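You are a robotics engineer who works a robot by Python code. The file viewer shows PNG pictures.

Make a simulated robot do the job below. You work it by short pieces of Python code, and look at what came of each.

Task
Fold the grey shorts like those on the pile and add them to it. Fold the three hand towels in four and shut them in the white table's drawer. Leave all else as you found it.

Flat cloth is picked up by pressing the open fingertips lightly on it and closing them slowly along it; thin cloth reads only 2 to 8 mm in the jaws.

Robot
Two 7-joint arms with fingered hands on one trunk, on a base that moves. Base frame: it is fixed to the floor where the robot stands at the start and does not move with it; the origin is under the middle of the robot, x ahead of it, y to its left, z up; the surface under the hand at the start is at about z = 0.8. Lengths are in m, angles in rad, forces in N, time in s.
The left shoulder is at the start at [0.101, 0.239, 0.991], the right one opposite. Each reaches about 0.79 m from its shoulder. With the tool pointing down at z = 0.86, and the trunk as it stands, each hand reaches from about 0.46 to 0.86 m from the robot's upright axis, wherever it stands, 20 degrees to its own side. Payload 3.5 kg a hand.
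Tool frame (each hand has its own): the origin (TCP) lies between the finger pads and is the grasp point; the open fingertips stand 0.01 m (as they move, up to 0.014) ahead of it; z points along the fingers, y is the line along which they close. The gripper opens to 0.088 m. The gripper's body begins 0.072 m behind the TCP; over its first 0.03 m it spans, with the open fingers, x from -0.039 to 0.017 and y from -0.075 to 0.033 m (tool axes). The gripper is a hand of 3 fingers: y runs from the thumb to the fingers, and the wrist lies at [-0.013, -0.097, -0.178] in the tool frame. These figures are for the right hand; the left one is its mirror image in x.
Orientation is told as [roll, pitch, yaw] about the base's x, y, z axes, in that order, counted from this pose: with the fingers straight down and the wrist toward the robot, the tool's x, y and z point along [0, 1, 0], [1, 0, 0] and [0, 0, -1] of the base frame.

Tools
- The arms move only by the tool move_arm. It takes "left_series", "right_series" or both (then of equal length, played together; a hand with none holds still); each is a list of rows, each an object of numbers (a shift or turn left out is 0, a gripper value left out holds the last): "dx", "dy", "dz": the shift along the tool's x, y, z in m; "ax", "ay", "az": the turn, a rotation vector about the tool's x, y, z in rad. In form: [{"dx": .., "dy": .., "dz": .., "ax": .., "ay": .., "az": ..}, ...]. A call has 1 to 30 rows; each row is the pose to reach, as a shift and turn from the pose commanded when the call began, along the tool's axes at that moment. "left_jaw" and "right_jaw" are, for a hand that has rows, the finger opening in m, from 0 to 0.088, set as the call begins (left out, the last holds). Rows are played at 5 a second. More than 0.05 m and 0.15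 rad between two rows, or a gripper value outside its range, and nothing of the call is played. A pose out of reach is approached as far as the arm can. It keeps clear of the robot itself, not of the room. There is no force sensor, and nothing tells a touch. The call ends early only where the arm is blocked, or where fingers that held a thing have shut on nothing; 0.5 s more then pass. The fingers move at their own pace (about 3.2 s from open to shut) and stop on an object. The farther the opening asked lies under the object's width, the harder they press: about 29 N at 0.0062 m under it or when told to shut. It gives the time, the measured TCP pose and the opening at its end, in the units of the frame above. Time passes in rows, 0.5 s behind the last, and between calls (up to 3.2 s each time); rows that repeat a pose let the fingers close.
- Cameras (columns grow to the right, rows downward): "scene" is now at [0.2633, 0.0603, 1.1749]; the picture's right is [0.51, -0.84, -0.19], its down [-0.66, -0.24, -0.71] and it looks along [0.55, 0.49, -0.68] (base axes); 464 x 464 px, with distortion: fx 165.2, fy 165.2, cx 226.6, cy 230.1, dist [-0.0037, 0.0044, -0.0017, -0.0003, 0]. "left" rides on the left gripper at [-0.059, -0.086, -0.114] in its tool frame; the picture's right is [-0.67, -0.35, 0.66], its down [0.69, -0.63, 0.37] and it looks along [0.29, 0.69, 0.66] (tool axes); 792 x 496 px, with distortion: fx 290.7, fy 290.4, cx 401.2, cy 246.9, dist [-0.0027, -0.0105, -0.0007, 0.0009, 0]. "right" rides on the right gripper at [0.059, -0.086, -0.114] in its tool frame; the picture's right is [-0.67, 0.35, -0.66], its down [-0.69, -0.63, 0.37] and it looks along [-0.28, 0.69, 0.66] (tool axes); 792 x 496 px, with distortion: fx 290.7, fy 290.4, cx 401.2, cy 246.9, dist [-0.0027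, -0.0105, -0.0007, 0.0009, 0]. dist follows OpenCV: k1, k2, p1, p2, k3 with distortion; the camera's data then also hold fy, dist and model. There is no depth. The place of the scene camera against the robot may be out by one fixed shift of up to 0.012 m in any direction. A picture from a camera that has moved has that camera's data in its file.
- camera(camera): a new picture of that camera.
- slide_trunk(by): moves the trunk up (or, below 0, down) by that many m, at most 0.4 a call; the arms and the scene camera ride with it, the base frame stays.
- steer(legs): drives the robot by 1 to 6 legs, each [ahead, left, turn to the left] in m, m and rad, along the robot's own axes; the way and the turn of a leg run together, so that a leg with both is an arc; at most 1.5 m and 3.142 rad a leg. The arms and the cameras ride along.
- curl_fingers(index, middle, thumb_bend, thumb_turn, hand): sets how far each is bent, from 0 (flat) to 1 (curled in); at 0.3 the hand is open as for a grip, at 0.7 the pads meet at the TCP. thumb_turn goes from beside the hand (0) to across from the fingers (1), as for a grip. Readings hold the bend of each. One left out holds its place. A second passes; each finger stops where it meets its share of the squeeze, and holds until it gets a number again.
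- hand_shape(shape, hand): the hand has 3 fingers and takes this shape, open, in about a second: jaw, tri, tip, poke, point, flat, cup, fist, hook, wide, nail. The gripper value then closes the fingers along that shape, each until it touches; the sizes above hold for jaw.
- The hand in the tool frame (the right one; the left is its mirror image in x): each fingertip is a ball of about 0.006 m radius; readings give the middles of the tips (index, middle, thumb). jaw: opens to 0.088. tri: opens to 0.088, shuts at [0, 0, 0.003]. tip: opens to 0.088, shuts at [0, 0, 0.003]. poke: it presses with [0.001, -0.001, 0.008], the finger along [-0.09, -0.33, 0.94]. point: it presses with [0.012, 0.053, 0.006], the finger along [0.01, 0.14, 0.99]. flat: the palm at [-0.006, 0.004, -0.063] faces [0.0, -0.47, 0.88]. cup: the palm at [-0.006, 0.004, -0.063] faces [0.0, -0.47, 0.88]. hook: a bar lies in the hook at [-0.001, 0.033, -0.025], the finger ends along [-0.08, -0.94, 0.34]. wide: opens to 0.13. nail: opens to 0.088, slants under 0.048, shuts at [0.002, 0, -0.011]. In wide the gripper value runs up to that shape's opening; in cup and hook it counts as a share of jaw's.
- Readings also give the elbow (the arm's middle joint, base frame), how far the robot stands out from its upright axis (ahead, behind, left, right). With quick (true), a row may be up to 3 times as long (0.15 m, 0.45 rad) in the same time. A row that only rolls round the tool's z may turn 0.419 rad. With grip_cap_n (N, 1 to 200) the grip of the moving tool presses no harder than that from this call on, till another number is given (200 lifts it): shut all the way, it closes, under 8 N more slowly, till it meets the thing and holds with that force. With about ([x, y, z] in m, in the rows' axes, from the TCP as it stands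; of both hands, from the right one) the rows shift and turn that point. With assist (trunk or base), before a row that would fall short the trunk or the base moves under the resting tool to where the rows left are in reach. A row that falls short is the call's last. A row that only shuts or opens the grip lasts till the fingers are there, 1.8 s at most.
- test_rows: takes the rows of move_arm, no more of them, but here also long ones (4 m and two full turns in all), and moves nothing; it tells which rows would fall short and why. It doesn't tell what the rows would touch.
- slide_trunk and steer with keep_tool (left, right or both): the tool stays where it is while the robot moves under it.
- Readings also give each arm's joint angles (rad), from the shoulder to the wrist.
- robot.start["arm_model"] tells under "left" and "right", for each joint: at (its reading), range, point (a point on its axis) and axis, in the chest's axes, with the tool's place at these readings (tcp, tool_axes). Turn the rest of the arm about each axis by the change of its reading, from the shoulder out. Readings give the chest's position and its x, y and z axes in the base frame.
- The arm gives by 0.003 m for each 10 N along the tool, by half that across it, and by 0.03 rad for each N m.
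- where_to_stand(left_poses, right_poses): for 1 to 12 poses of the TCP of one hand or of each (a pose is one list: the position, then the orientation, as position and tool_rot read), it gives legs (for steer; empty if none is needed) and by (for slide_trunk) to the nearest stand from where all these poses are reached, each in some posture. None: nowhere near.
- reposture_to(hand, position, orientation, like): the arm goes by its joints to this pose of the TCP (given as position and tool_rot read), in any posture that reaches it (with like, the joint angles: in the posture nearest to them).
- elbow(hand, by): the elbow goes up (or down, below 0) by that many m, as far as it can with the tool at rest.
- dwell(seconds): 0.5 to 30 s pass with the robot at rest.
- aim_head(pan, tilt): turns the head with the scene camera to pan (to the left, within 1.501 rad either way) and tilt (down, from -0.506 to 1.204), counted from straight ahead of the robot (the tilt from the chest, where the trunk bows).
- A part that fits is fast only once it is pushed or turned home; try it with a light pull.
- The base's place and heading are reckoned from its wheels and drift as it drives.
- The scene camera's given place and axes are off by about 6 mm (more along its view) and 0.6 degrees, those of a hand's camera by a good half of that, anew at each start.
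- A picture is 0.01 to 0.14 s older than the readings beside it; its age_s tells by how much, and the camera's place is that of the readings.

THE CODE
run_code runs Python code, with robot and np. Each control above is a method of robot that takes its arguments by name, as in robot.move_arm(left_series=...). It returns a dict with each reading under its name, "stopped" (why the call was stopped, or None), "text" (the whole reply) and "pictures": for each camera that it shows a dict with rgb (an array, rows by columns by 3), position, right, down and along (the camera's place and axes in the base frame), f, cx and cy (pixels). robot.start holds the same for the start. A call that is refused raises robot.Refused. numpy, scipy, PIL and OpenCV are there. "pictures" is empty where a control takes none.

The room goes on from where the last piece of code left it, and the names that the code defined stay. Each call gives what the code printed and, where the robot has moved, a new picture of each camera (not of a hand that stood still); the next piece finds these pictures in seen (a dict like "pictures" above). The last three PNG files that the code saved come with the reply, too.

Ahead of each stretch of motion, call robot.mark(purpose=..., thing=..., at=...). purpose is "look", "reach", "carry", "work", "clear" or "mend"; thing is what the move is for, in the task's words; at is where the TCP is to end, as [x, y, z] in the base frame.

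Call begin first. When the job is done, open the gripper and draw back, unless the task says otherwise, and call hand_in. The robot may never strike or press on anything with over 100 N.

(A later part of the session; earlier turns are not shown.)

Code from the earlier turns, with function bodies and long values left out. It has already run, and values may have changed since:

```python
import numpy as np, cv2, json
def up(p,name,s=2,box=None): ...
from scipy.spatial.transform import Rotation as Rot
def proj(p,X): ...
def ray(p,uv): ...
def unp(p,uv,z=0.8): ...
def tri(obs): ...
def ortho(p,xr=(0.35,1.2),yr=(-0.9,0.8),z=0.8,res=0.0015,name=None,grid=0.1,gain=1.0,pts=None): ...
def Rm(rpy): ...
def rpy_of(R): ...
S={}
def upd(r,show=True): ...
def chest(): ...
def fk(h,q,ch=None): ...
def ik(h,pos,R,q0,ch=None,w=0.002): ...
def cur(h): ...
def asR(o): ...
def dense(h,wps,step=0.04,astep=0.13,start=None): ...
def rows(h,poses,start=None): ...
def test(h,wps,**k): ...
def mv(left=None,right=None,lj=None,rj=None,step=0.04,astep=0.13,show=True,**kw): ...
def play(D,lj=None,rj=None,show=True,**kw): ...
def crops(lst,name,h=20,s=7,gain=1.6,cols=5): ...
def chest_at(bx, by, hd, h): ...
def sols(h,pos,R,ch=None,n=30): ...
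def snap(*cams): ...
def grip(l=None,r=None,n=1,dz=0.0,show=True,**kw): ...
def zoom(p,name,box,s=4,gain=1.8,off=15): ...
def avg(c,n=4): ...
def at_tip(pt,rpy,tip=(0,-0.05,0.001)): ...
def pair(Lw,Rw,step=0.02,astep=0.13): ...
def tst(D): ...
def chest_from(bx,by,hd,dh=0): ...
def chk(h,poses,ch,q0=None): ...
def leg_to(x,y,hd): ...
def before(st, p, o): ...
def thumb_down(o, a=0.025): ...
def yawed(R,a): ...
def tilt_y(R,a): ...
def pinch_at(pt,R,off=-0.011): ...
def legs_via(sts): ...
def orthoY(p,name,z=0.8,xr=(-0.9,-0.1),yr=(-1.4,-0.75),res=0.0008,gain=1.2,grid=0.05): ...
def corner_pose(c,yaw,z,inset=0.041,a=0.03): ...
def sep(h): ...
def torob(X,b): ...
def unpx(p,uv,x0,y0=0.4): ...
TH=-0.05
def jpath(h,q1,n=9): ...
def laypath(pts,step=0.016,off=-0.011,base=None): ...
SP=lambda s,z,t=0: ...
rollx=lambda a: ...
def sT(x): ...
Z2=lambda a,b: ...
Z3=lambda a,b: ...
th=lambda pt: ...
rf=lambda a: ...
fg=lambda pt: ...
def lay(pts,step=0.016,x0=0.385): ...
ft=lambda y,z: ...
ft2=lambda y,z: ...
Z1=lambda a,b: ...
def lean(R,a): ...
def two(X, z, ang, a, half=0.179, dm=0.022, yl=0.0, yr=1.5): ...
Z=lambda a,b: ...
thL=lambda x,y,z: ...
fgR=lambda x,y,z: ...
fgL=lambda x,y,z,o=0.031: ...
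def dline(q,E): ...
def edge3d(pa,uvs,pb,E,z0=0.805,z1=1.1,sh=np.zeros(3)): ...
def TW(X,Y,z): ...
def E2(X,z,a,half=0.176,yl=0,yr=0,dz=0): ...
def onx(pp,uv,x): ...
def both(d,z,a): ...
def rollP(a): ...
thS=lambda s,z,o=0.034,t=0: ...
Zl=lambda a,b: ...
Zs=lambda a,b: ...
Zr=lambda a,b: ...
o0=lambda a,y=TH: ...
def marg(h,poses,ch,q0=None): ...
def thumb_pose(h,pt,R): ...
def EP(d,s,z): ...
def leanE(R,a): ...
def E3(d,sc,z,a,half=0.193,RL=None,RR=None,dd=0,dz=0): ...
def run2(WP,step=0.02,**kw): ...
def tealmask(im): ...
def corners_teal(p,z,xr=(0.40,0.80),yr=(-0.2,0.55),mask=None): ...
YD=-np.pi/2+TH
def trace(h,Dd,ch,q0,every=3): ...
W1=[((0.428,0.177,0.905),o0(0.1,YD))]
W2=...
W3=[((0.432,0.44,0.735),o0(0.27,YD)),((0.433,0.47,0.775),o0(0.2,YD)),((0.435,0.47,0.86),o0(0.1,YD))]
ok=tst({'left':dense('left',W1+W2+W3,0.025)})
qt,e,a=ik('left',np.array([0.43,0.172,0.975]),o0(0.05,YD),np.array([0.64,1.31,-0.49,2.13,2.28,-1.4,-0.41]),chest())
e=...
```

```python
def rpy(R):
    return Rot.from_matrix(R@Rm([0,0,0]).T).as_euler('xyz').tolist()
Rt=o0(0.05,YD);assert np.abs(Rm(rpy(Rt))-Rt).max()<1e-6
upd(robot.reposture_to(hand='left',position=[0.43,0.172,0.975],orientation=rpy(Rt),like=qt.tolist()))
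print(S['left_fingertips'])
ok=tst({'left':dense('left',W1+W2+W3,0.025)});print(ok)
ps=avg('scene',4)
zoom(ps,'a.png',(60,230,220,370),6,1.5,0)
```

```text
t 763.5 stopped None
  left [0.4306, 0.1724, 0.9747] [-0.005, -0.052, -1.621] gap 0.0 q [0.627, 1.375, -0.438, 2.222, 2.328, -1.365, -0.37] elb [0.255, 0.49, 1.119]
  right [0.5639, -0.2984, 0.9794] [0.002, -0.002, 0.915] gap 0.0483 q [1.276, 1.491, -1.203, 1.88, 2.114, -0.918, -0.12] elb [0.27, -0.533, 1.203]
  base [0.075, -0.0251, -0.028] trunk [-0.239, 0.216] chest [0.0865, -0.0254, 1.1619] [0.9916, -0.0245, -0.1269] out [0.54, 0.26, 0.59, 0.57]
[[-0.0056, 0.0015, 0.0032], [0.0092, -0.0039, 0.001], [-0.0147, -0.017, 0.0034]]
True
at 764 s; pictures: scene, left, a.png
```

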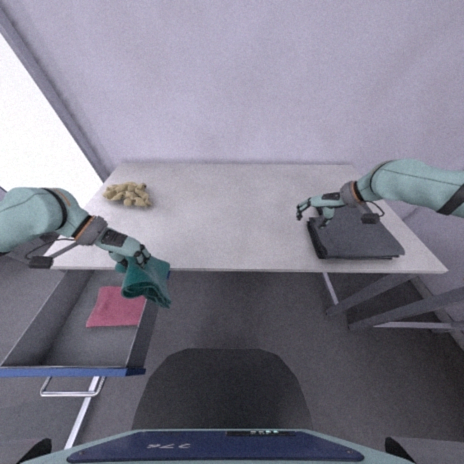

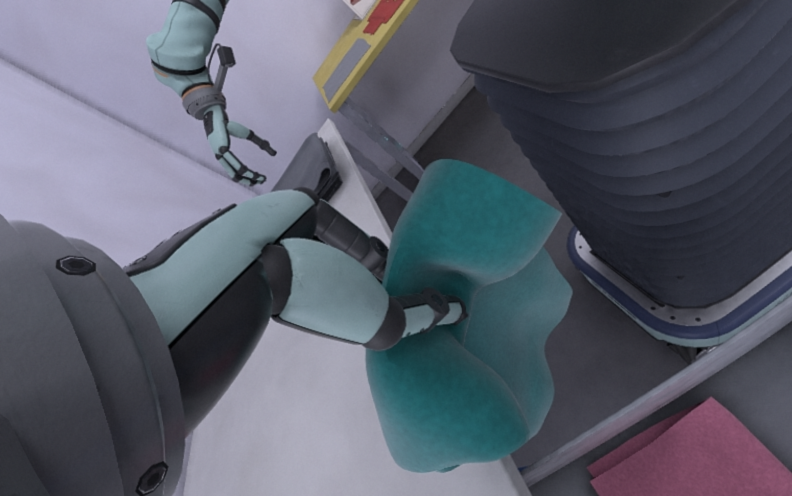

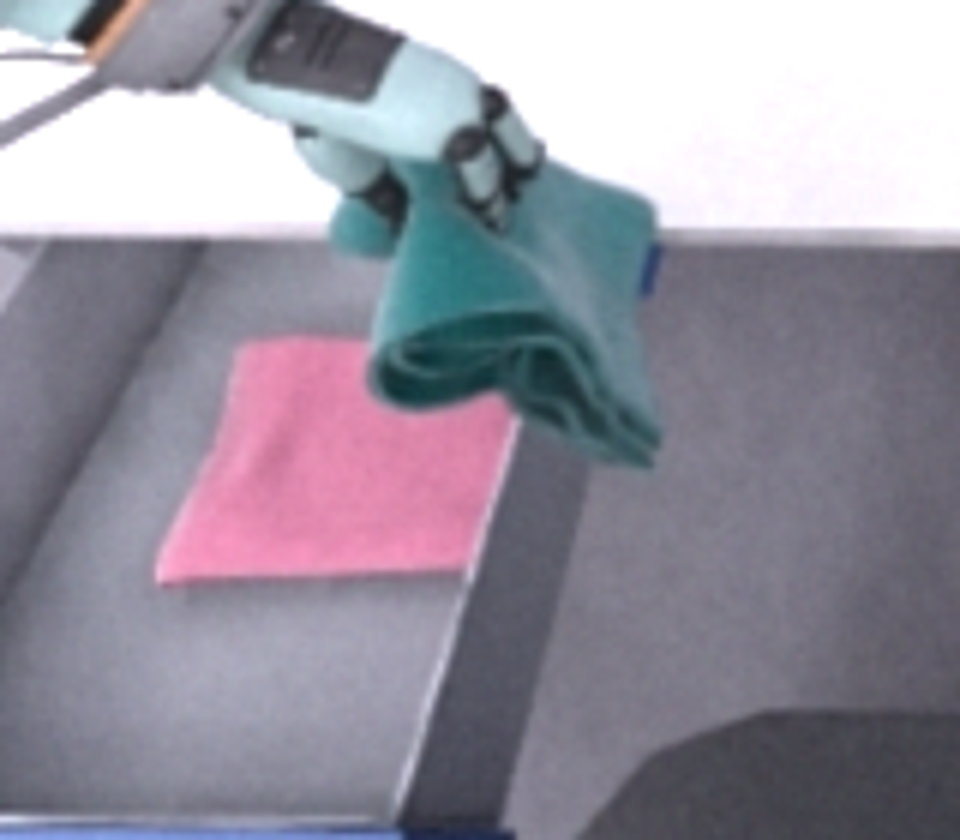

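```python
print('right wall top',unp(ps,(60+515/6,230+430/6),0.768).round(3),unp(ps,(60+403/6,230+810/6),0.768).round(3))
print('left wall top',unp(ps,(60+45/6,230+240/6),0.768).round(3))
print('pink',[unp(ps,(60+a/6,230+b/6),0.675)[0].round(3) for a,b in [(160,580),(240,343),(470,570)]])
if tst({'left':dense('left',W1+W2,0.025)}):
    play({'left':dense('left',W1+W2[:3],0.014)})
ps=avg('scene',6)
zoom(ps,'a.png',(50,240,200,370),6.5,1.5,0)
print(S['left_fingertips'])
```

```text
right wall top [[0.402 0.239 0.768]] [[0.237 0.242 0.768]]
left wall top [[0.526 0.569 0.768]]
pink [array([0.35 , 0.468, 0.675]), array([0.493, 0.486, 0.675]), array([0.35 , 0.285, 0.675])]
t 770.5 stopped None
  left [0.4292, 0.3501, 0.7757] [0.003, -0.349, -1.623] gap 0.0 q [0.154, 1.119, -0.305, 1.365, 2.686, -1.698, -1.368] elb [0.181, 0.478, 1.019]
  right [0.5639, -0.2981, 0.9794] [0.002, -0.002, 0.915] gap 0.0483 q [1.276, 1.489, -1.204, 1.878, 2.114, -0.918, -0.122] elb [0.271, -0.533, 1.203]
  base [0.075, -0.0251, -0.028] trunk [-0.239, 0.216] chest [0.0861, -0.0251, 1.1619] [0.9916, -0.0245, -0.1266] out [0.54, 0.26, 0.59, 0.57]
[[-0.0048, 0.0037, 0.0045], [0.0091, -0.0042, 0.0023], [-0.0148, -0.0153, 0.0029]]
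at 771 s; pictures: scene, left, a.png
```

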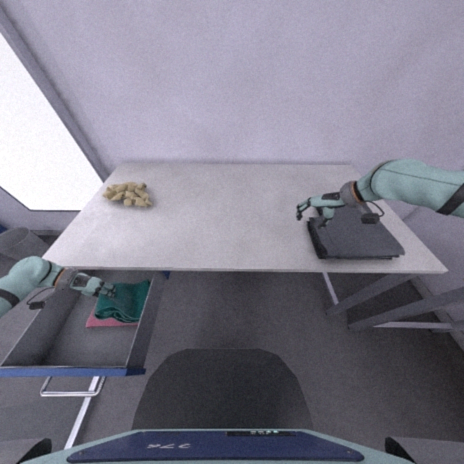

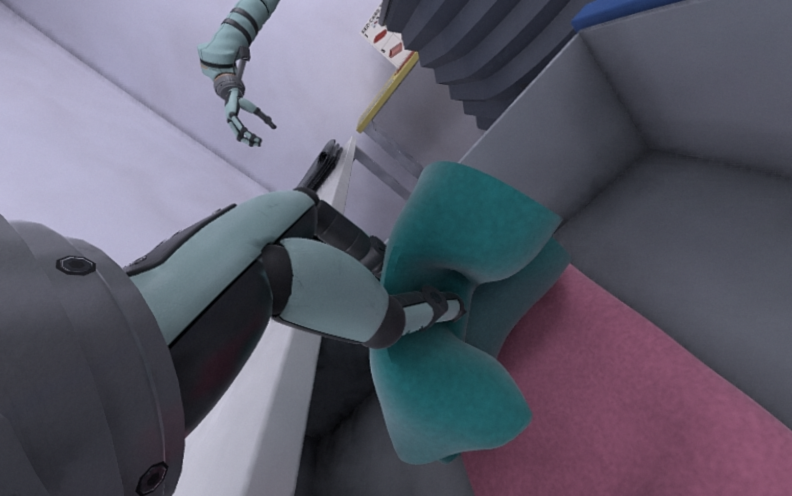

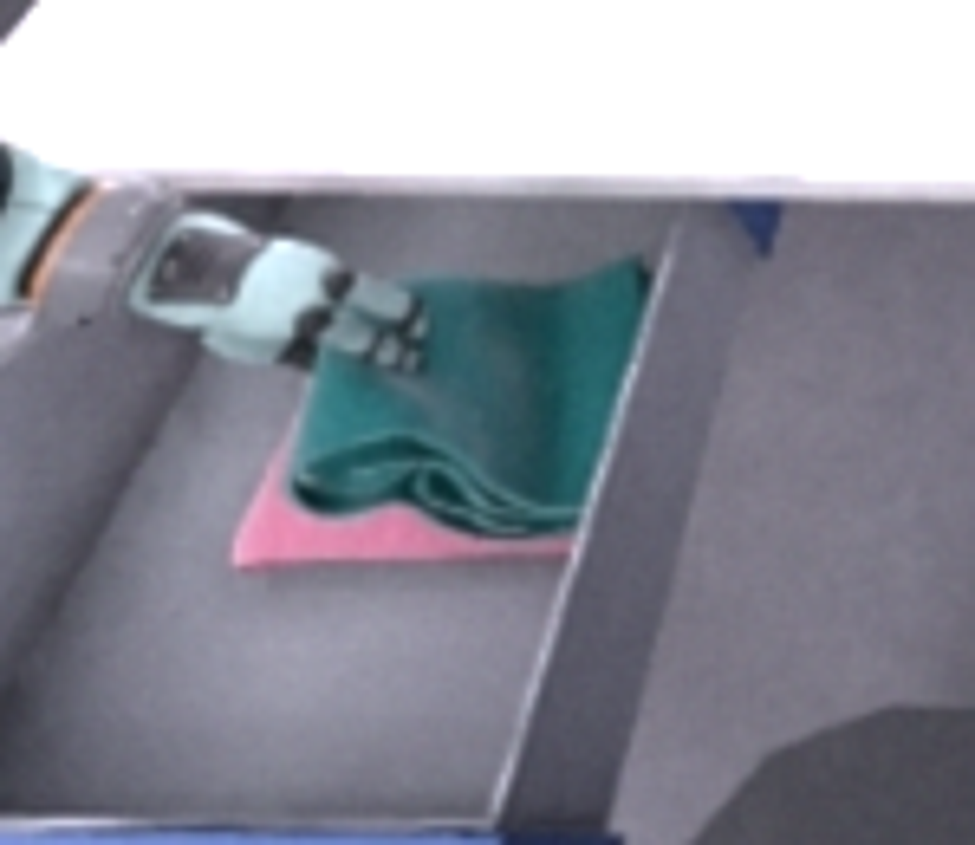

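```python
W=[((0.426,0.39,0.757),o0(0.33,YD)),((0.425,0.415,0.738),o0(0.3,YD)),((0.425,0.42,0.718),o0(0.28,YD),0.007)]
D={'left':dense('left',W,0.011)}
if tst(D): play(D)
ps=avg('scene',6)
zoom(ps,'a.png',(50,240,200,370),6.5,1.5,0)
print(S['left_fingertips'])
```

```text
t 773.1 stopped None
  left [0.4253, 0.4197, 0.7184] [0.005, -0.277, -1.623] gap 0.0 q [0.262, 1.0, -0.293, 0.942, 2.625, -1.922, -1.51] elb [0.208, 0.456, 0.994]
  right [0.5641, -0.2981, 0.9793] [0.002, -0.002, 0.915] gap 0.0483 q [1.274, 1.489, -1.204, 1.878, 2.114, -0.916, -0.122] elb [0.271, -0.533, 1.204]
  base [0.0749, -0.0251, -0.028] trunk [-0.239, 0.216] chest [0.0862, -0.025, 1.1626] [0.9917, -0.0245, -0.1261] out [0.54, 0.26, 0.64, 0.57]
[[-0.0048, 0.0037, 0.0045], [0.0091, -0.0042, 0.0023], [-0.0148, -0.0164, 0.003]]
at 773 s; pictures: scene, left, a.png
```

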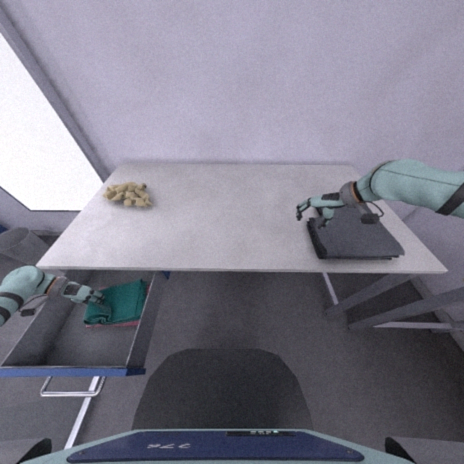

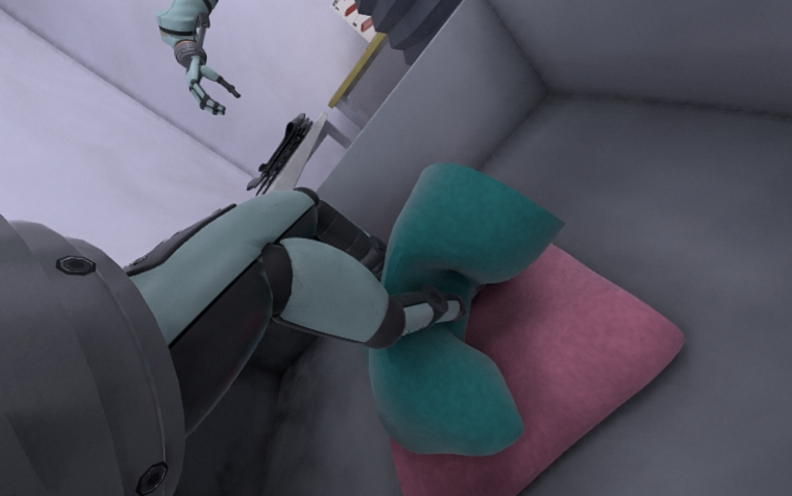

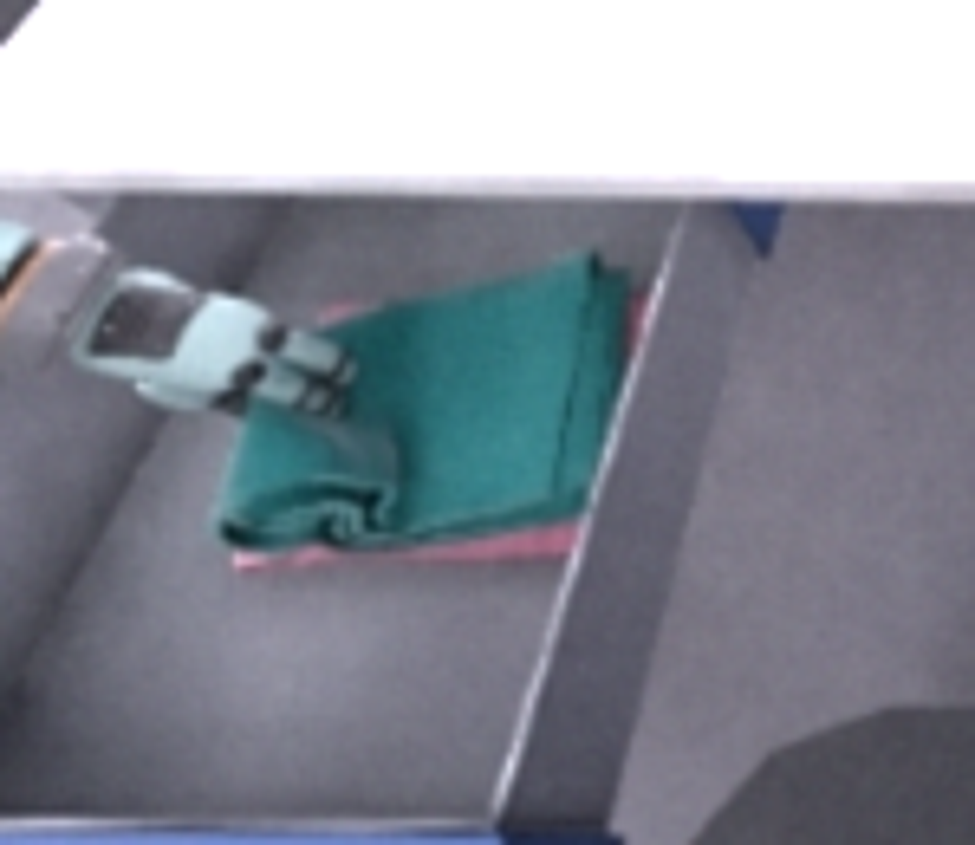

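```python
Wa=[((0.424,0.437,0.718),o0(0.25,YD),0.007)]
Wb=[((0.424,0.442,0.72),o0(0.25,YD),0.001),((0.424,0.468,0.738),o0(0.22,YD),0.008),((0.424,0.487,0.78),o0(0.15,YD+0.05),0.012),((0.43,0.48,0.87),o0(0.1,YD+0.35),0.025)]
if tst({'left':dense('left',Wa+Wb)}):
    play({'left':dense('left',Wa)},show=False)
    robot.mark(purpose='clear',thing='teal hand towel',at=[0.43,0.48,0.87])
    play({'left':dense('left',Wb)},lj=0.05)
ps=avg('scene',6);pl=avg('left',3)
zoom(ps,'a.png',(50,240,200,370),6.5,1.5,0)
```

```text
t 778.6 stopped None
  left [0.4302, 0.4793, 0.8701] [-0.002, -0.103, -1.271] gap 0.0497 q [-0.119, 1.361, 0.087, 1.403, 2.653, -1.632, -1.133] elb [0.137, 0.51, 1.096]
  right [0.5638, -0.2981, 0.9793] [0.002, -0.002, 0.913] gap 0.0483 q [1.274, 1.487, -1.204, 1.876, 2.114, -0.918, -0.124] elb [0.271, -0.532, 1.203]
  base [0.075, -0.0251, -0.028] trunk [-0.239, 0.216] chest [0.0854, -0.025, 1.1626] [0.9918, -0.0246, -0.1255] out [0.54, 0.26, 0.67, 0.57]
at 779 s; pictures: scene, left, a.png
```

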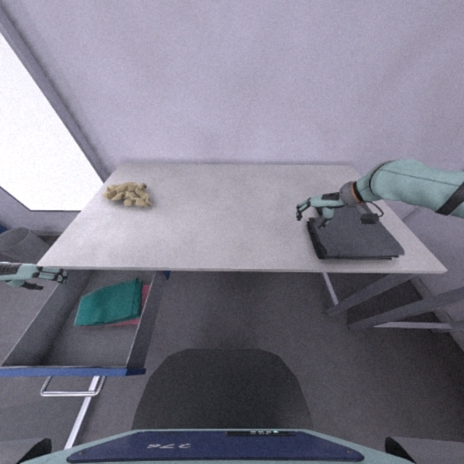

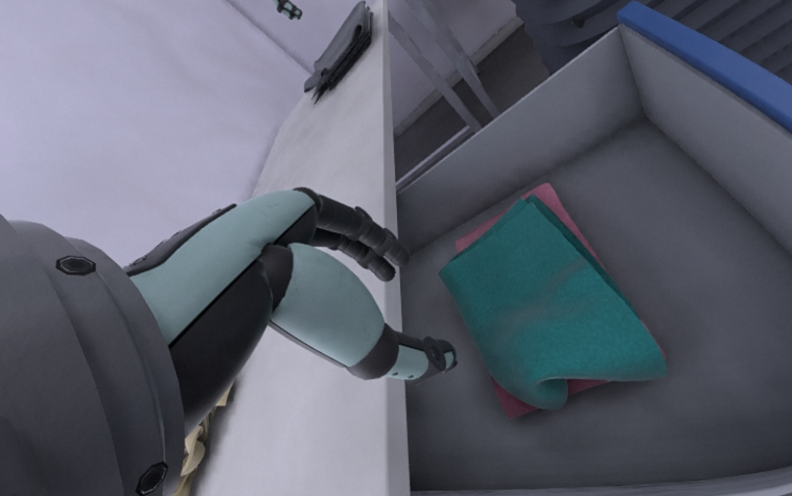

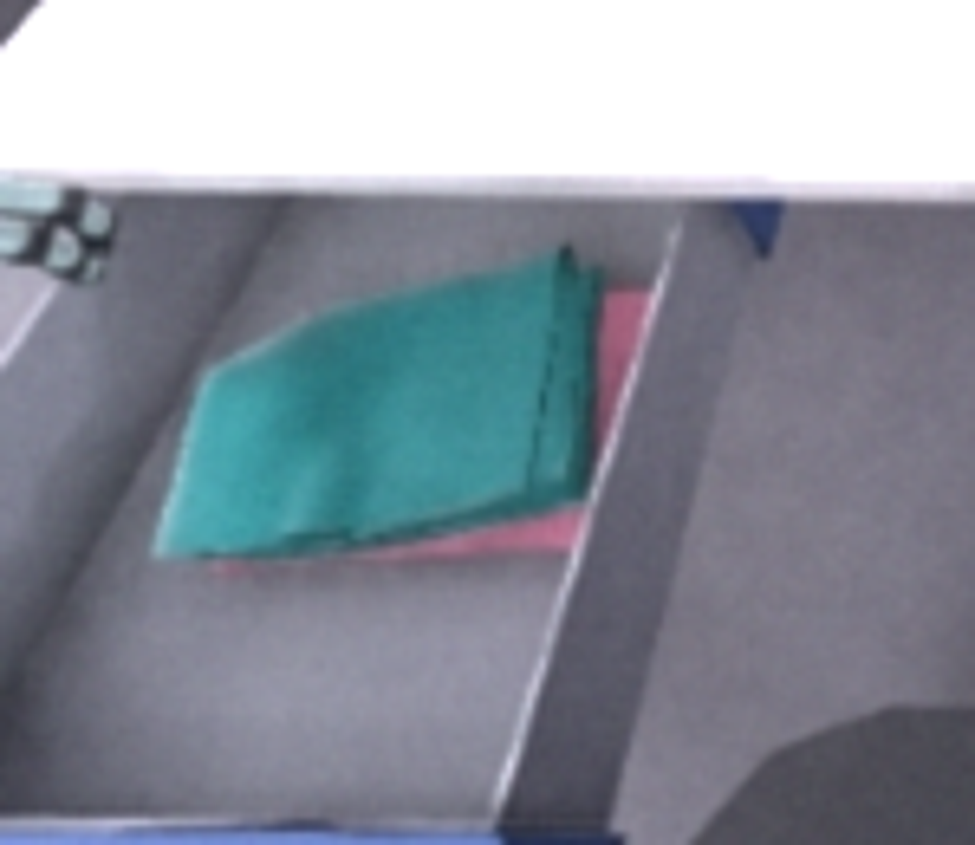

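```python
pl=avg('left',6);ps=avg('scene',10)
zoom(pl,'a.png',(420,170,700,440),3.6,1.9,0)
ortho(pl,(0.25,0.6),(0.2,0.6),0.69,0.0004,'b.png',grid=0.05,gain=1.8)
print(pl['position'])
print('near closed corner',tri([(pl,(667,374)),(ps,(50+153/6.5,240+555/6.5))]))
print('far closed corner',tri([(pl,(556,409)),(ps,(50+205/6.5,240+375/6.5))]))
print('far open corner',tri([(pl,(439,273)),(ps,(50+562/6.5,240+248/6.5))]))
print('near open corner',tri([(pl,(525,198)),(ps,(50+530/6.5,240+490/6.5))]))
```

```text
[0.3451 0.5562 0.9752]
near closed corner (array([0.3531, 0.5075, 0.6871]), [0.0005, 0.0005])
far closed corner (array([0.4372, 0.5159, 0.703 ]), [0.0051, 0.0051])
far open corner (array([0.5188, 0.3372, 0.6978]), [0.0003, 0.0003])
near open corner (array([0.379 , 0.3068, 0.7033]), [0.0031, 0.0031])
at 779 s; pictures: a.png, b.png
```

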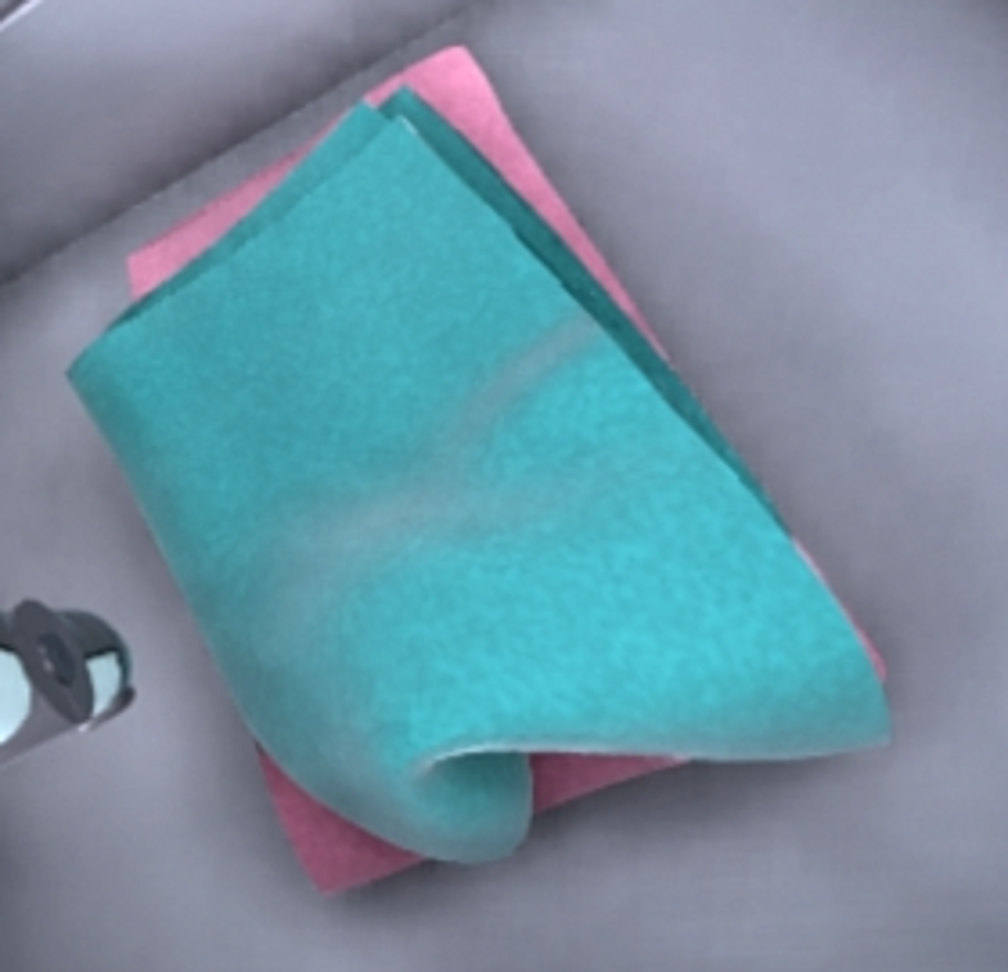

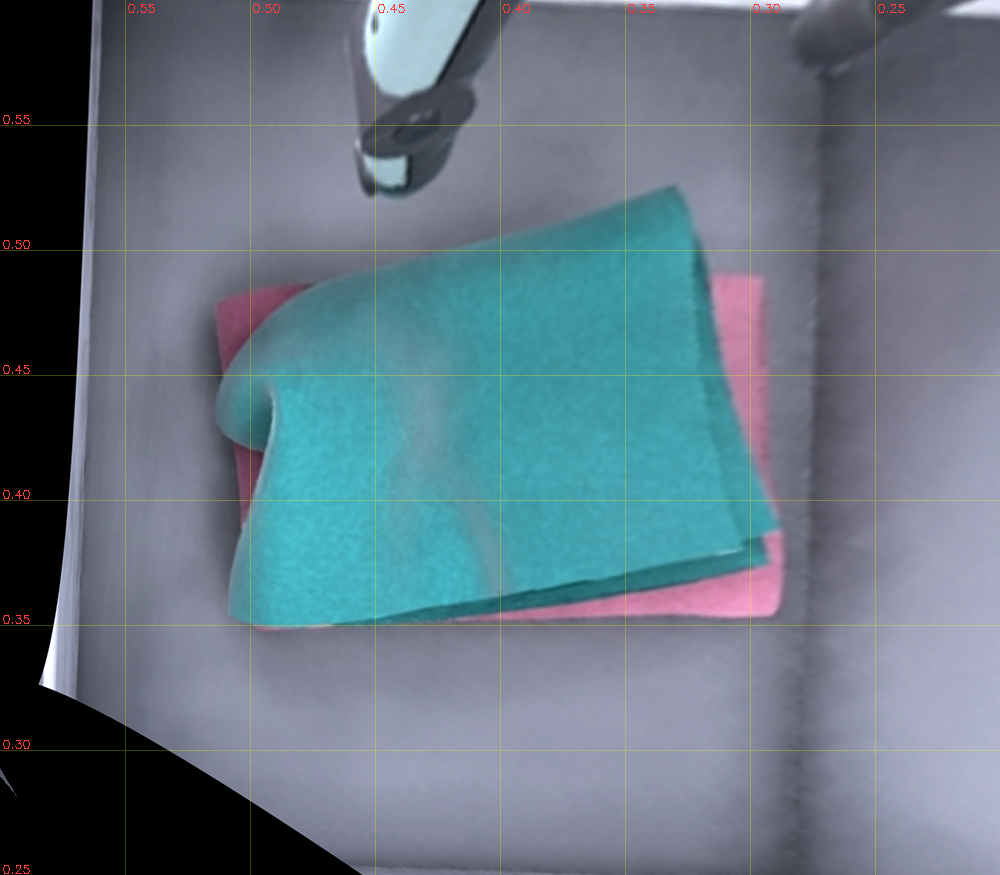

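```python
print('apex',tri([(pl,(542,380)),(ps,(50+205/6.5,240+375/6.5))]))
print('apex2',tri([(pl,(530,385)),(ps,(50+215/6.5,240+368/6.5))]))
print('pink far closed corner',unp(pl,(420+328/3.6,170+893/3.6),0.66),unp(pl,(420+328/3.6,170+893/3.6),0.675))
print('wall',[unp(pl,uv,0.768)[0].round(3) for uv in [(420,491),(600,480),(780,470)]])
print('table edge',[unp(pl,uv,0.80)[0].round(3) for uv in [(392,300),(396,400),(398,490)]],[unp(pl,uv,0.77)[0].round(3) for uv in [(402,300),(406,400),(409,490)]])
print(S['left_bend'],S['left_fingertips'])
def rollY(R,a): return Rot.from_euler('y',-a).as_matrix()@R   # a>0: fingers point toward +x
oT2=rollY(o0(0.1,YD),0.18)
tip=np.array([0,-0.031,0.003])
Wt=[(0.41,0.505,0.76),(0.403,0.509,0.70),(0.403,0.505,0.686),(0.408,0.488,0.686),(0.445,0.489,0.692),(0.487,0.50,0.695),(0.48,0.512,0.73),(0.46,0.51,0.82)]
W=[(np.array(p)-oT2@tip,oT2) for p in Wt]
trace('left',dense('left',W,0.03),chest(),S['left_joint angles'],2);print(tst({'left':dense('left',W,0.02)}))
```

```text
apex (array([0.4316, 0.4983, 0.7242]), [0.0037, 0.0037])
apex2 (array([0.4401, 0.4989, 0.7202]), [0.0005, 0.0005])
pink far closed corner [[0.4905 0.5097 0.66  ]] [[0.4836 0.512  0.675 ]]
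wall [array([0.524, 0.559, 0.768]), array([0.402, 0.561, 0.768]), array([0.332, 0.567, 0.768])]
table edge [array([0.511, 0.419, 0.8  ]), array([0.513, 0.504, 0.8  ]), array([0.515, 0.557, 0.8  ])] [array([0.525, 0.402, 0.77 ]), array([0.529, 0.498, 0.77 ]), array([0.533, 0.558, 0.77 ])]
[0.47, 0.47, 0.48, 1.0] [[-0.0047, 0.0317, 0.0026], [0.0093, 0.0303, 0.0029], [0.0, -0.0313, 0.0033]]
   [0.425 0.478 0.844] 0.0 m0.25 [-0.07  1.29  0.05  1.35  2.61 -1.68 -1.24] [0.14 0.5  1.07]
   [0.413 0.476 0.792] 0.0 m0.34 [-0.03  1.17  0.01  1.28  2.52 -1.74 -1.47] [0.14 0.49 1.04]
   [0.405 0.476 0.746] 0.0 m0.42 [ 0.01  1.07 -0.02  1.17  2.44 -1.77 -1.63] [0.15 0.48 1.01]
   [0.4   0.478 0.706] 0.0 m0.48 [ 0.07  0.99 -0.05  1.02  2.38 -1.78 -1.74] [0.16 0.46 0.99]
   [0.405 0.457 0.692] 0.0 m0.53 [ 0.08  0.95 -0.07  1.05  2.33 -1.72 -1.73] [0.16 0.46 0.98]
   [0.442 0.458 0.698] 0.0 m0.54 [ 0.22  0.94 -0.11  0.92  2.32 -1.77 -1.71] [0.2  0.45 0.98]
   [0.484 0.469 0.701] 0.0 m0.55 [ 0.48  0.89 -0.16  0.58  2.3  -1.87 -1.79] [0.26 0.43 0.99]
   [0.477 0.481 0.736] 0.0 m0.48 [ 0.39  0.98 -0.14  0.76  2.38 -1.91 -1.67] [0.24 0.45 1.  ]
   [0.467 0.48  0.781] 0.0 m0.39 [ 0.26  1.08 -0.09  1.01  2.48 -1.9  -1.53] [0.21 0.47 1.02]
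   [0.457 0.479 0.826] 0.0 m0.29 [ 0.16  1.19 -0.04  1.18  2.57 -1.89 -1.43] [0.18 0.49 1.05]
min marg 0.25 maxerr 0.000
True
at 779 s; pictures: scene
```

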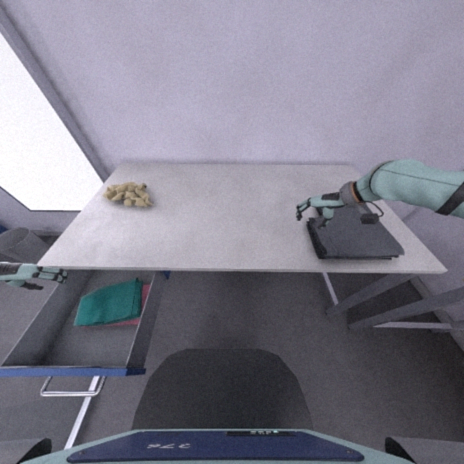

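```python
robot.mark(purpose='mend',thing='teal hand towel',at=[0.48,0.465,0.703])
oA=rollY(o0(0.04,YD),0.03)
play({'left':dense('left',[(np.array([0.41,0.503,0.765])-oA@tip,oA)],0.025)},show=False)
upd(robot.curl_fingers(hand='left',index=0.03,middle=0.03),False);print(S['left_fingertips'])
W=[thumb_pose('left',p,oA)+(st,) for p,st in [((0.404,0.507,0.715),0.015),((0.403,0.506,0.69),0.008)]]
play({'left':dense('left',W)})
print(S['left_fingertips'])
pl=avg('left',4);ps=avg('scene',6)
zoom(pl,'a.png',(330,200,792,496),2.2,1.9,0)
```

```text
[[-0.0093, 0.0776, -0.0174], [0.0086, 0.0819, -0.0105], [-0.0005, -0.0322, 0.003]]
t 783.5 stopped None
  left [0.4017, 0.4734, 0.6934] [0.037, -0.045, -1.623] gap 0.0968 q [0.141, 0.998, -0.15, 1.004, 2.323, -1.789, -1.602] elb [0.179, 0.462, 0.992]
  right [0.564, -0.298, 0.9794] [0.002, -0.002, 0.915] gap 0.0483 q [1.276, 1.487, -1.204, 1.878, 2.114, -0.916, -0.122] elb [0.271, -0.533, 1.204]
  base [0.075, -0.0251, -0.028] trunk [-0.239, 0.216] chest [0.0859, -0.0249, 1.1626] [0.9917, -0.0245, -0.1259] out [0.54, 0.26, 0.66, 0.57]
[[-0.0093, 0.0776, -0.0174], [0.0089, 0.0862, -0.0129], [-0.0003, -0.0324, 0.002]]
at 783 s; pictures: scene, left, a.png
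```

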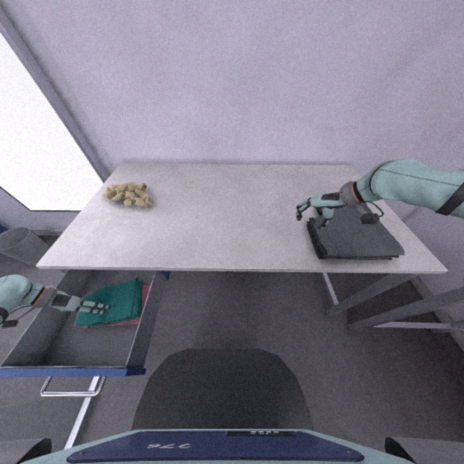

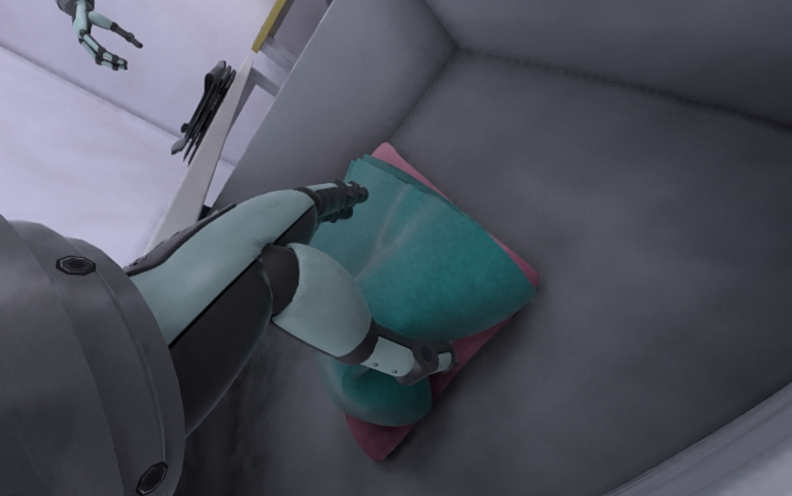

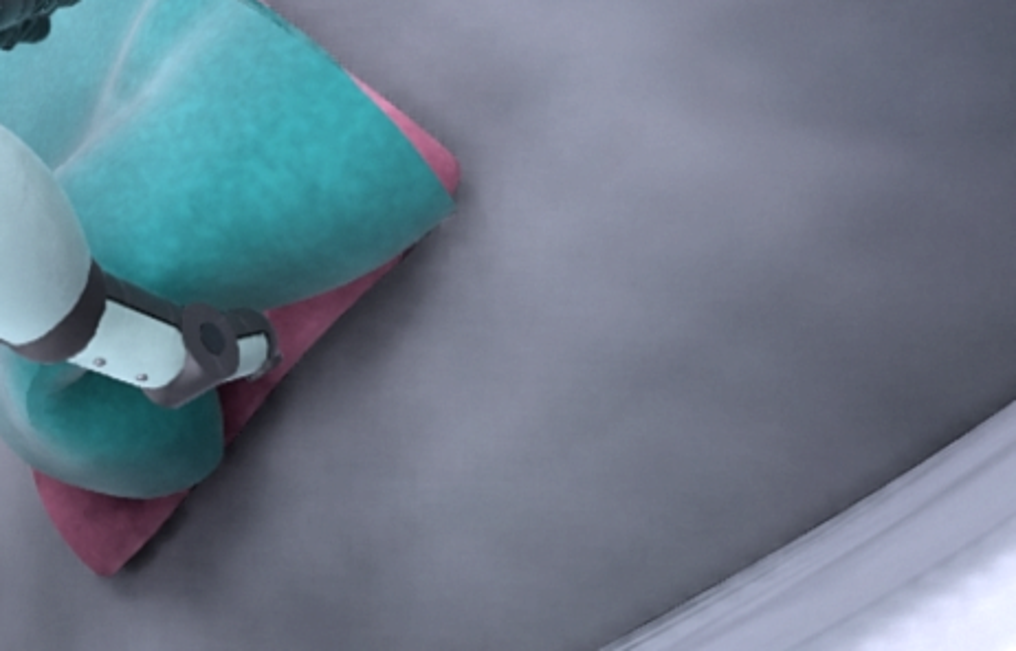

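```python
Wt=[((0.408,0.490,0.689),0.1,0.03),((0.44,0.489,0.694),0.12,0.08),((0.481,0.494,0.70),0.12,0.15)]
W=[thumb_pose('left',p,rollY(o0(a,YD),r))+(0.007,) for p,a,r in Wt]
D={'left':dense('left',W)}
if tst(D): play(D)
pl=avg('left',4);ps=avg('scene',6)
zoom(ps,'a.png',(50,240,200,370),6.5,1.5,0)
```

```text
t 786.7 stopped None
  left [0.479, 0.4628, 0.7059] [0.145, -0.105, -1.635] gap 0.0968 q [0.414, 0.918, -0.168, 0.707, 2.335, -1.878, -1.689] elb [0.248, 0.437, 0.989]
  right [0.564, -0.2981, 0.9794] [0.002, -0.002, 0.915] gap 0.0483 q [1.274, 1.489, -1.204, 1.878, 2.114, -0.916, -0.122] elb [0.27, -0.533, 1.204]
  base [0.075, -0.0251, -0.028] trunk [-0.239, 0.216] chest [0.0863, -0.025, 1.1626] [0.9917, -0.0245, -0.1262] out [0.54, 0.26, 0.66, 0.57]
at 787 s; pictures: scene, left, a.png
```

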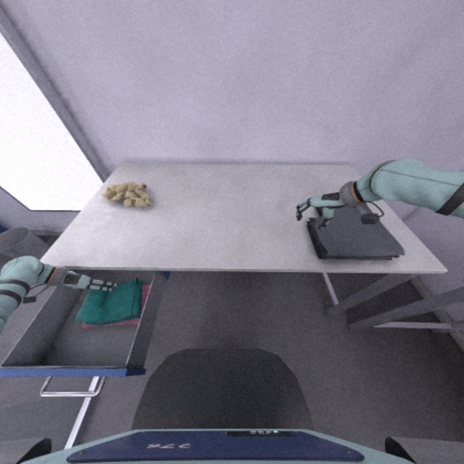

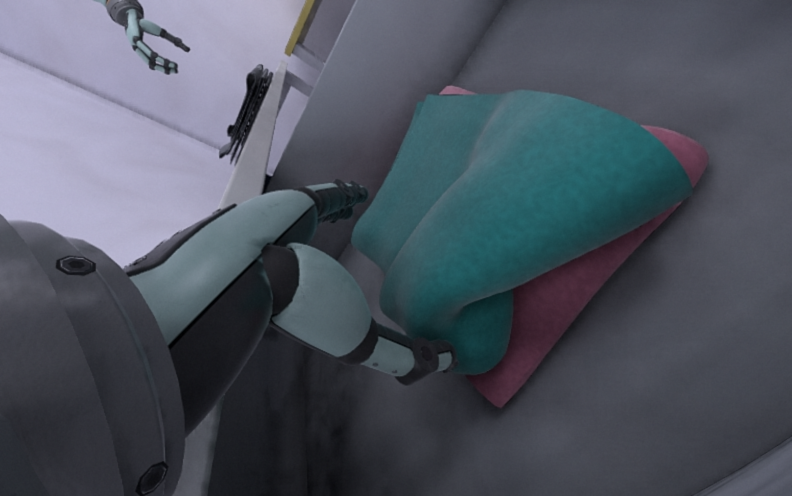

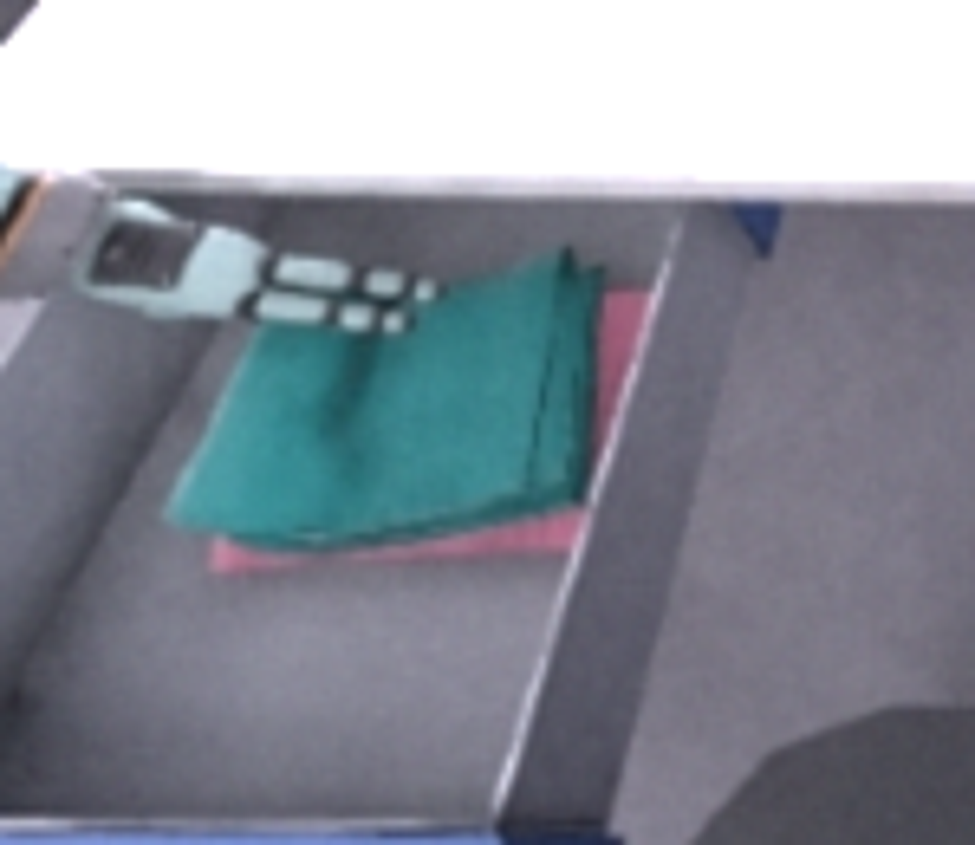

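```python
pl=avg('left',6);ps=avg('scene',10)
zoom(pl,'a.png',(340,70,730,430),2.6,1.9,0)
ortho(pl,(0.25,0.6),(0.2,0.6),0.70,0.0004,'b.png',grid=0.05,gain=1.8)
print(pl['position'])
print('near closed corner',tri([(pl,(692,186)),(ps,(50+165/6.5,240+518/6.5))]))
for uv in [(514,290),(470,305),(510,345),(480,374),(455,335),(410,330),(383,300),(505,405)]:
    print(uv,[unp(pl,uv,z)[0].round(3) for z in (0.68,0.70,0.72)])
```

```text
[0.4105 0.5654 0.8011]
near closed corner (array([0.373 , 0.5116, 0.6855]), [0.0016, 0.0016])
(514, 290) [array([0.442, 0.486, 0.68 ]), array([0.437, 0.499, 0.7  ]), array([0.432, 0.512, 0.72 ])]
(470, 305) [array([0.465, 0.473, 0.68 ]), array([0.456, 0.488, 0.7  ]), array([0.447, 0.504, 0.72 ])]
(510, 345) [array([0.46 , 0.503, 0.68 ]), array([0.452, 0.514, 0.7  ]), array([0.444, 0.524, 0.72 ])]
(480, 374) [array([0.481, 0.503, 0.68 ]), array([0.469, 0.514, 0.7  ]), array([0.458, 0.524, 0.72 ])]
(455, 335) [array([0.482, 0.479, 0.68 ]), array([0.47 , 0.493, 0.7  ]), array([0.458, 0.507, 0.72 ])]
(410, 330) [array([0.509, 0.452, 0.68 ]), array([0.493, 0.471, 0.7  ]), array([0.477, 0.489, 0.72 ])]
(383, 300) [array([0.522, 0.411, 0.68 ]), array([0.504, 0.436, 0.7  ]), array([0.485, 0.462, 0.72 ])]
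(505, 405) [array([0.478, 0.52 , 0.68 ]), array([0.467, 0.528, 0.7  ]), array([0.456, 0.535, 0.72 ])]
at 787 s; pictures: a.png, b.png
```

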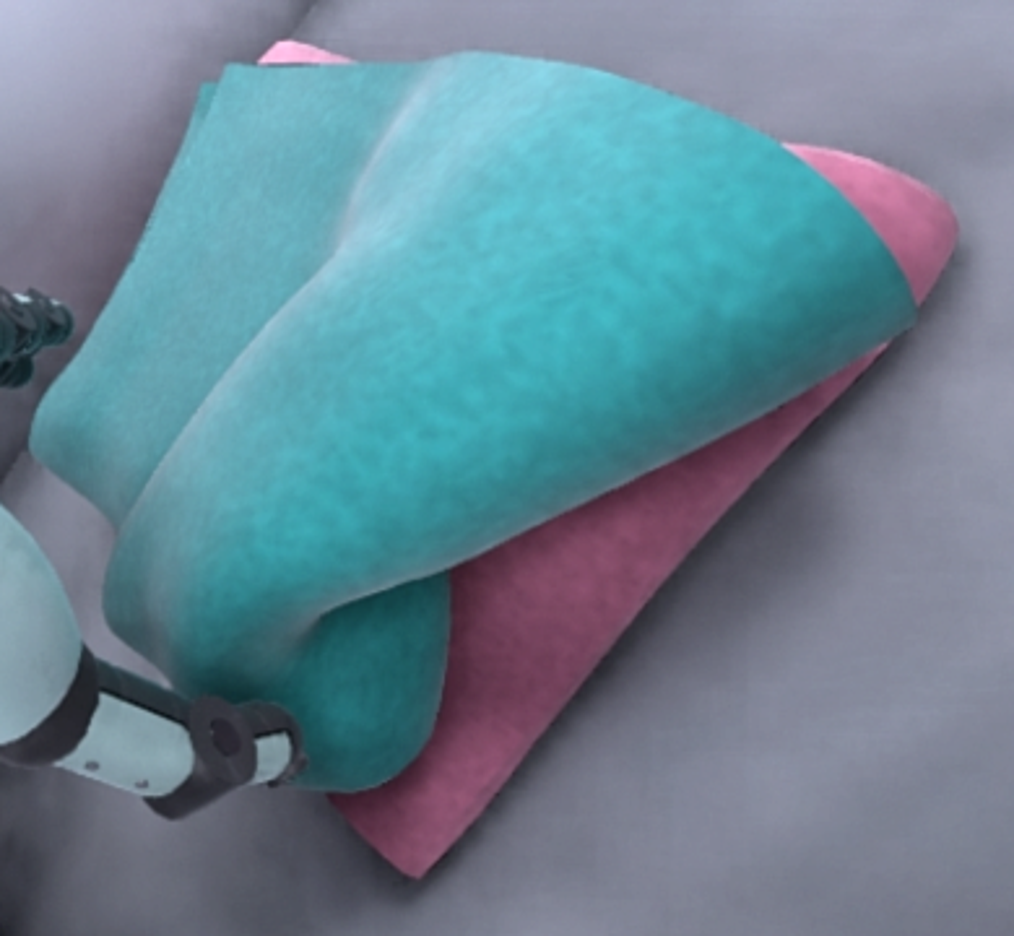

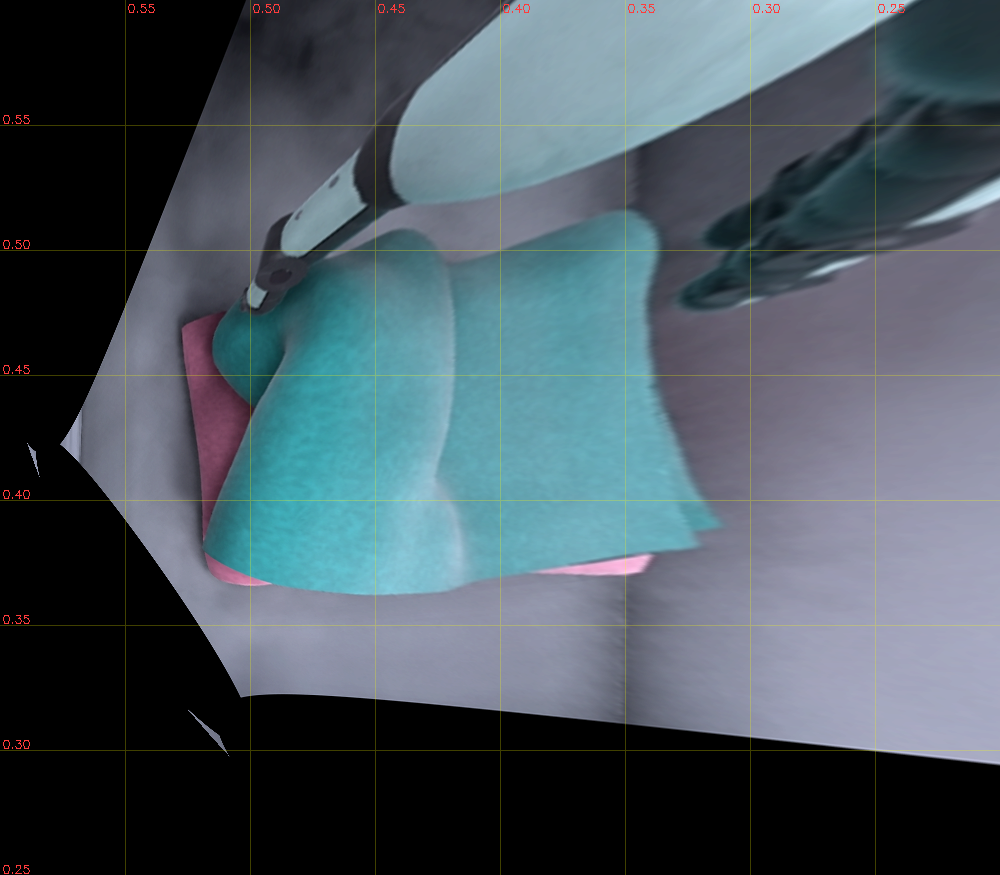

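```python
YU=np.pi/2+TH
oU=o0(-0.5,YU)
p0,R_=cur('left')
W=[((0.465,0.47,0.76),rollY(o0(0.05,YD),0.1)),((0.43,0.46,0.84),o0(-0.1,YD+0.4)),((0.42,0.46,0.85),o0(-0.3,0.0)),((0.42,0.47,0.82),o0(-0.45,YU-0.3)),((0.423,0.478,0.77),oU),((0.423,0.478,0.703),oU),((0.45,0.48,0.745),oU),((0.42,0.485,0.70),oU)]
Dd=dense('left',W,0.03,0.15)
trace('left',Dd,chest(),S['left_joint angles'],3);print(len(Dd),tst({'left':Dd}))
```

```text
[0.472 0.466 0.733] 0.0 m0.50 [ 0.35  0.99 -0.17  0.87  2.36 -1.87 -1.58] [0.23 0.45 1.  ]
   [0.442 0.463 0.813] 0.0 m0.52 [ 0.02  1.24 -0.03  1.43  2.34 -1.59 -1.12] [0.16 0.5  1.06]
   [0.428 0.46  0.842] 0.0 m0.68 [-0.21  1.36  0.09  1.67  2.18 -1.29 -0.71] [0.12 0.51 1.1 ]
   [0.424 0.46  0.846] 0.0 m0.72 [-0.34  1.46  0.12  1.79  1.95 -1.04 -0.24] [0.11 0.51 1.13]
   [0.421 0.46  0.849] 0.0 m0.62 [-0.42  1.57  0.11  1.89  1.68 -0.94  0.37] [0.12 0.52 1.16]
   [0.42  0.462 0.843] 0.0 m0.60 [-0.36  1.61  0.02  1.92  1.54 -1.    0.95] [0.13 0.51 1.17]
   [0.42  0.466 0.833] 0.0 m0.61 [-0.25  1.6  -0.1   1.9   1.52 -1.14  1.43] [0.14 0.51 1.16]
   [0.42  0.469 0.823] 0.0 m0.65 [-0.13  1.58 -0.21  1.87  1.57 -1.29  1.86] [0.15 0.51 1.15]
   [0.422 0.475 0.787] 0.0 m0.76 [-0.03  1.46 -0.31  1.76  1.58 -1.37  2.13] [0.15 0.51 1.11]
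   [0.423 0.478 0.725] 0.0 m0.85 [ 0.04  1.29 -0.4   1.6   1.46 -1.34  2.15] [0.16 0.5  1.06]
   [0.45  0.48  0.745] 0.0 m0.85 [ 0.13  1.29 -0.41  1.56  1.52 -1.42  2.15] [0.18 0.5  1.06]
   [0.42  0.485 0.7  ] 0.0 m0.91 [ 0.05  1.23 -0.42  1.51  1.42 -1.3   2.09] [0.16 0.49 1.05]
min marg 0.47 maxerr 0.000
left hand would fall short: row 24, 25, 26, 27, 28, 29, 30 (row 24: joint 6, 7 at its end (1 is at the shoulder); short by 0.004 m and 0.75 rad; another posture of the arm reaches the last pose; with assist the robot looks for a place from which the rows are in reach)
left fingertips at the last pose, as now bent (base frame): [[0.433, 0.56, 0.677], [0.415, 0.566, 0.67], [0.418, 0.455, 0.713]]
33 False
at 787 s; pictures: scene
```

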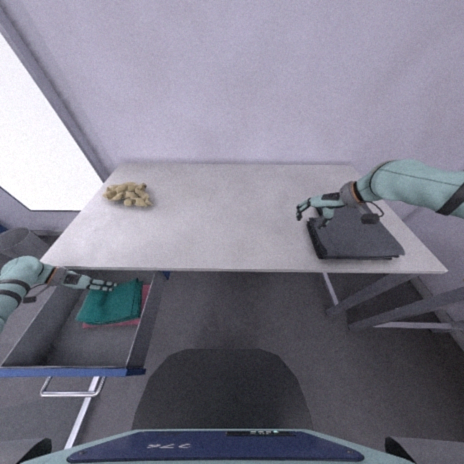

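```python
for yu in (1.3,1.1,0.95,0.8):
  for a in (-0.5,-0.3):
    oU=o0(a,yu)
    W=[((0.465,0.47,0.76),rollY(o0(0.05,YD),0.1)),((0.43,0.46,0.83),o0(-0.1,YD+0.4)),((0.42,0.46,0.83),o0(-0.2,0.0)),((0.423,0.478,0.77),oU),((0.423,0.478,0.703),oU)]
    Dd=dense('left',W,0.04,0.15)
    n=len(Dd);idx=sorted(set(np.linspace(0,n-1,min(n,30)).round().astype(int)))
    t=robot.test_rows(left_series=rows('left',[Dd[i] for i in idx]));print(yu,a,n,t['text'].split('\n')[0][:230])
```

```text
1.3 -0.5 25 every row is in reach
1.3 -0.3 25 every row is in reach
1.1 -0.5 24 every row is in reach
1.1 -0.3 24 every row is in reach
0.95 -0.5 23 every row is in reach
0.95 -0.3 23 every row is in reach
0.8 -0.5 22 every row is in reach
0.8 -0.3 22 every row is in reach
at 787 s; pictures: scene
```

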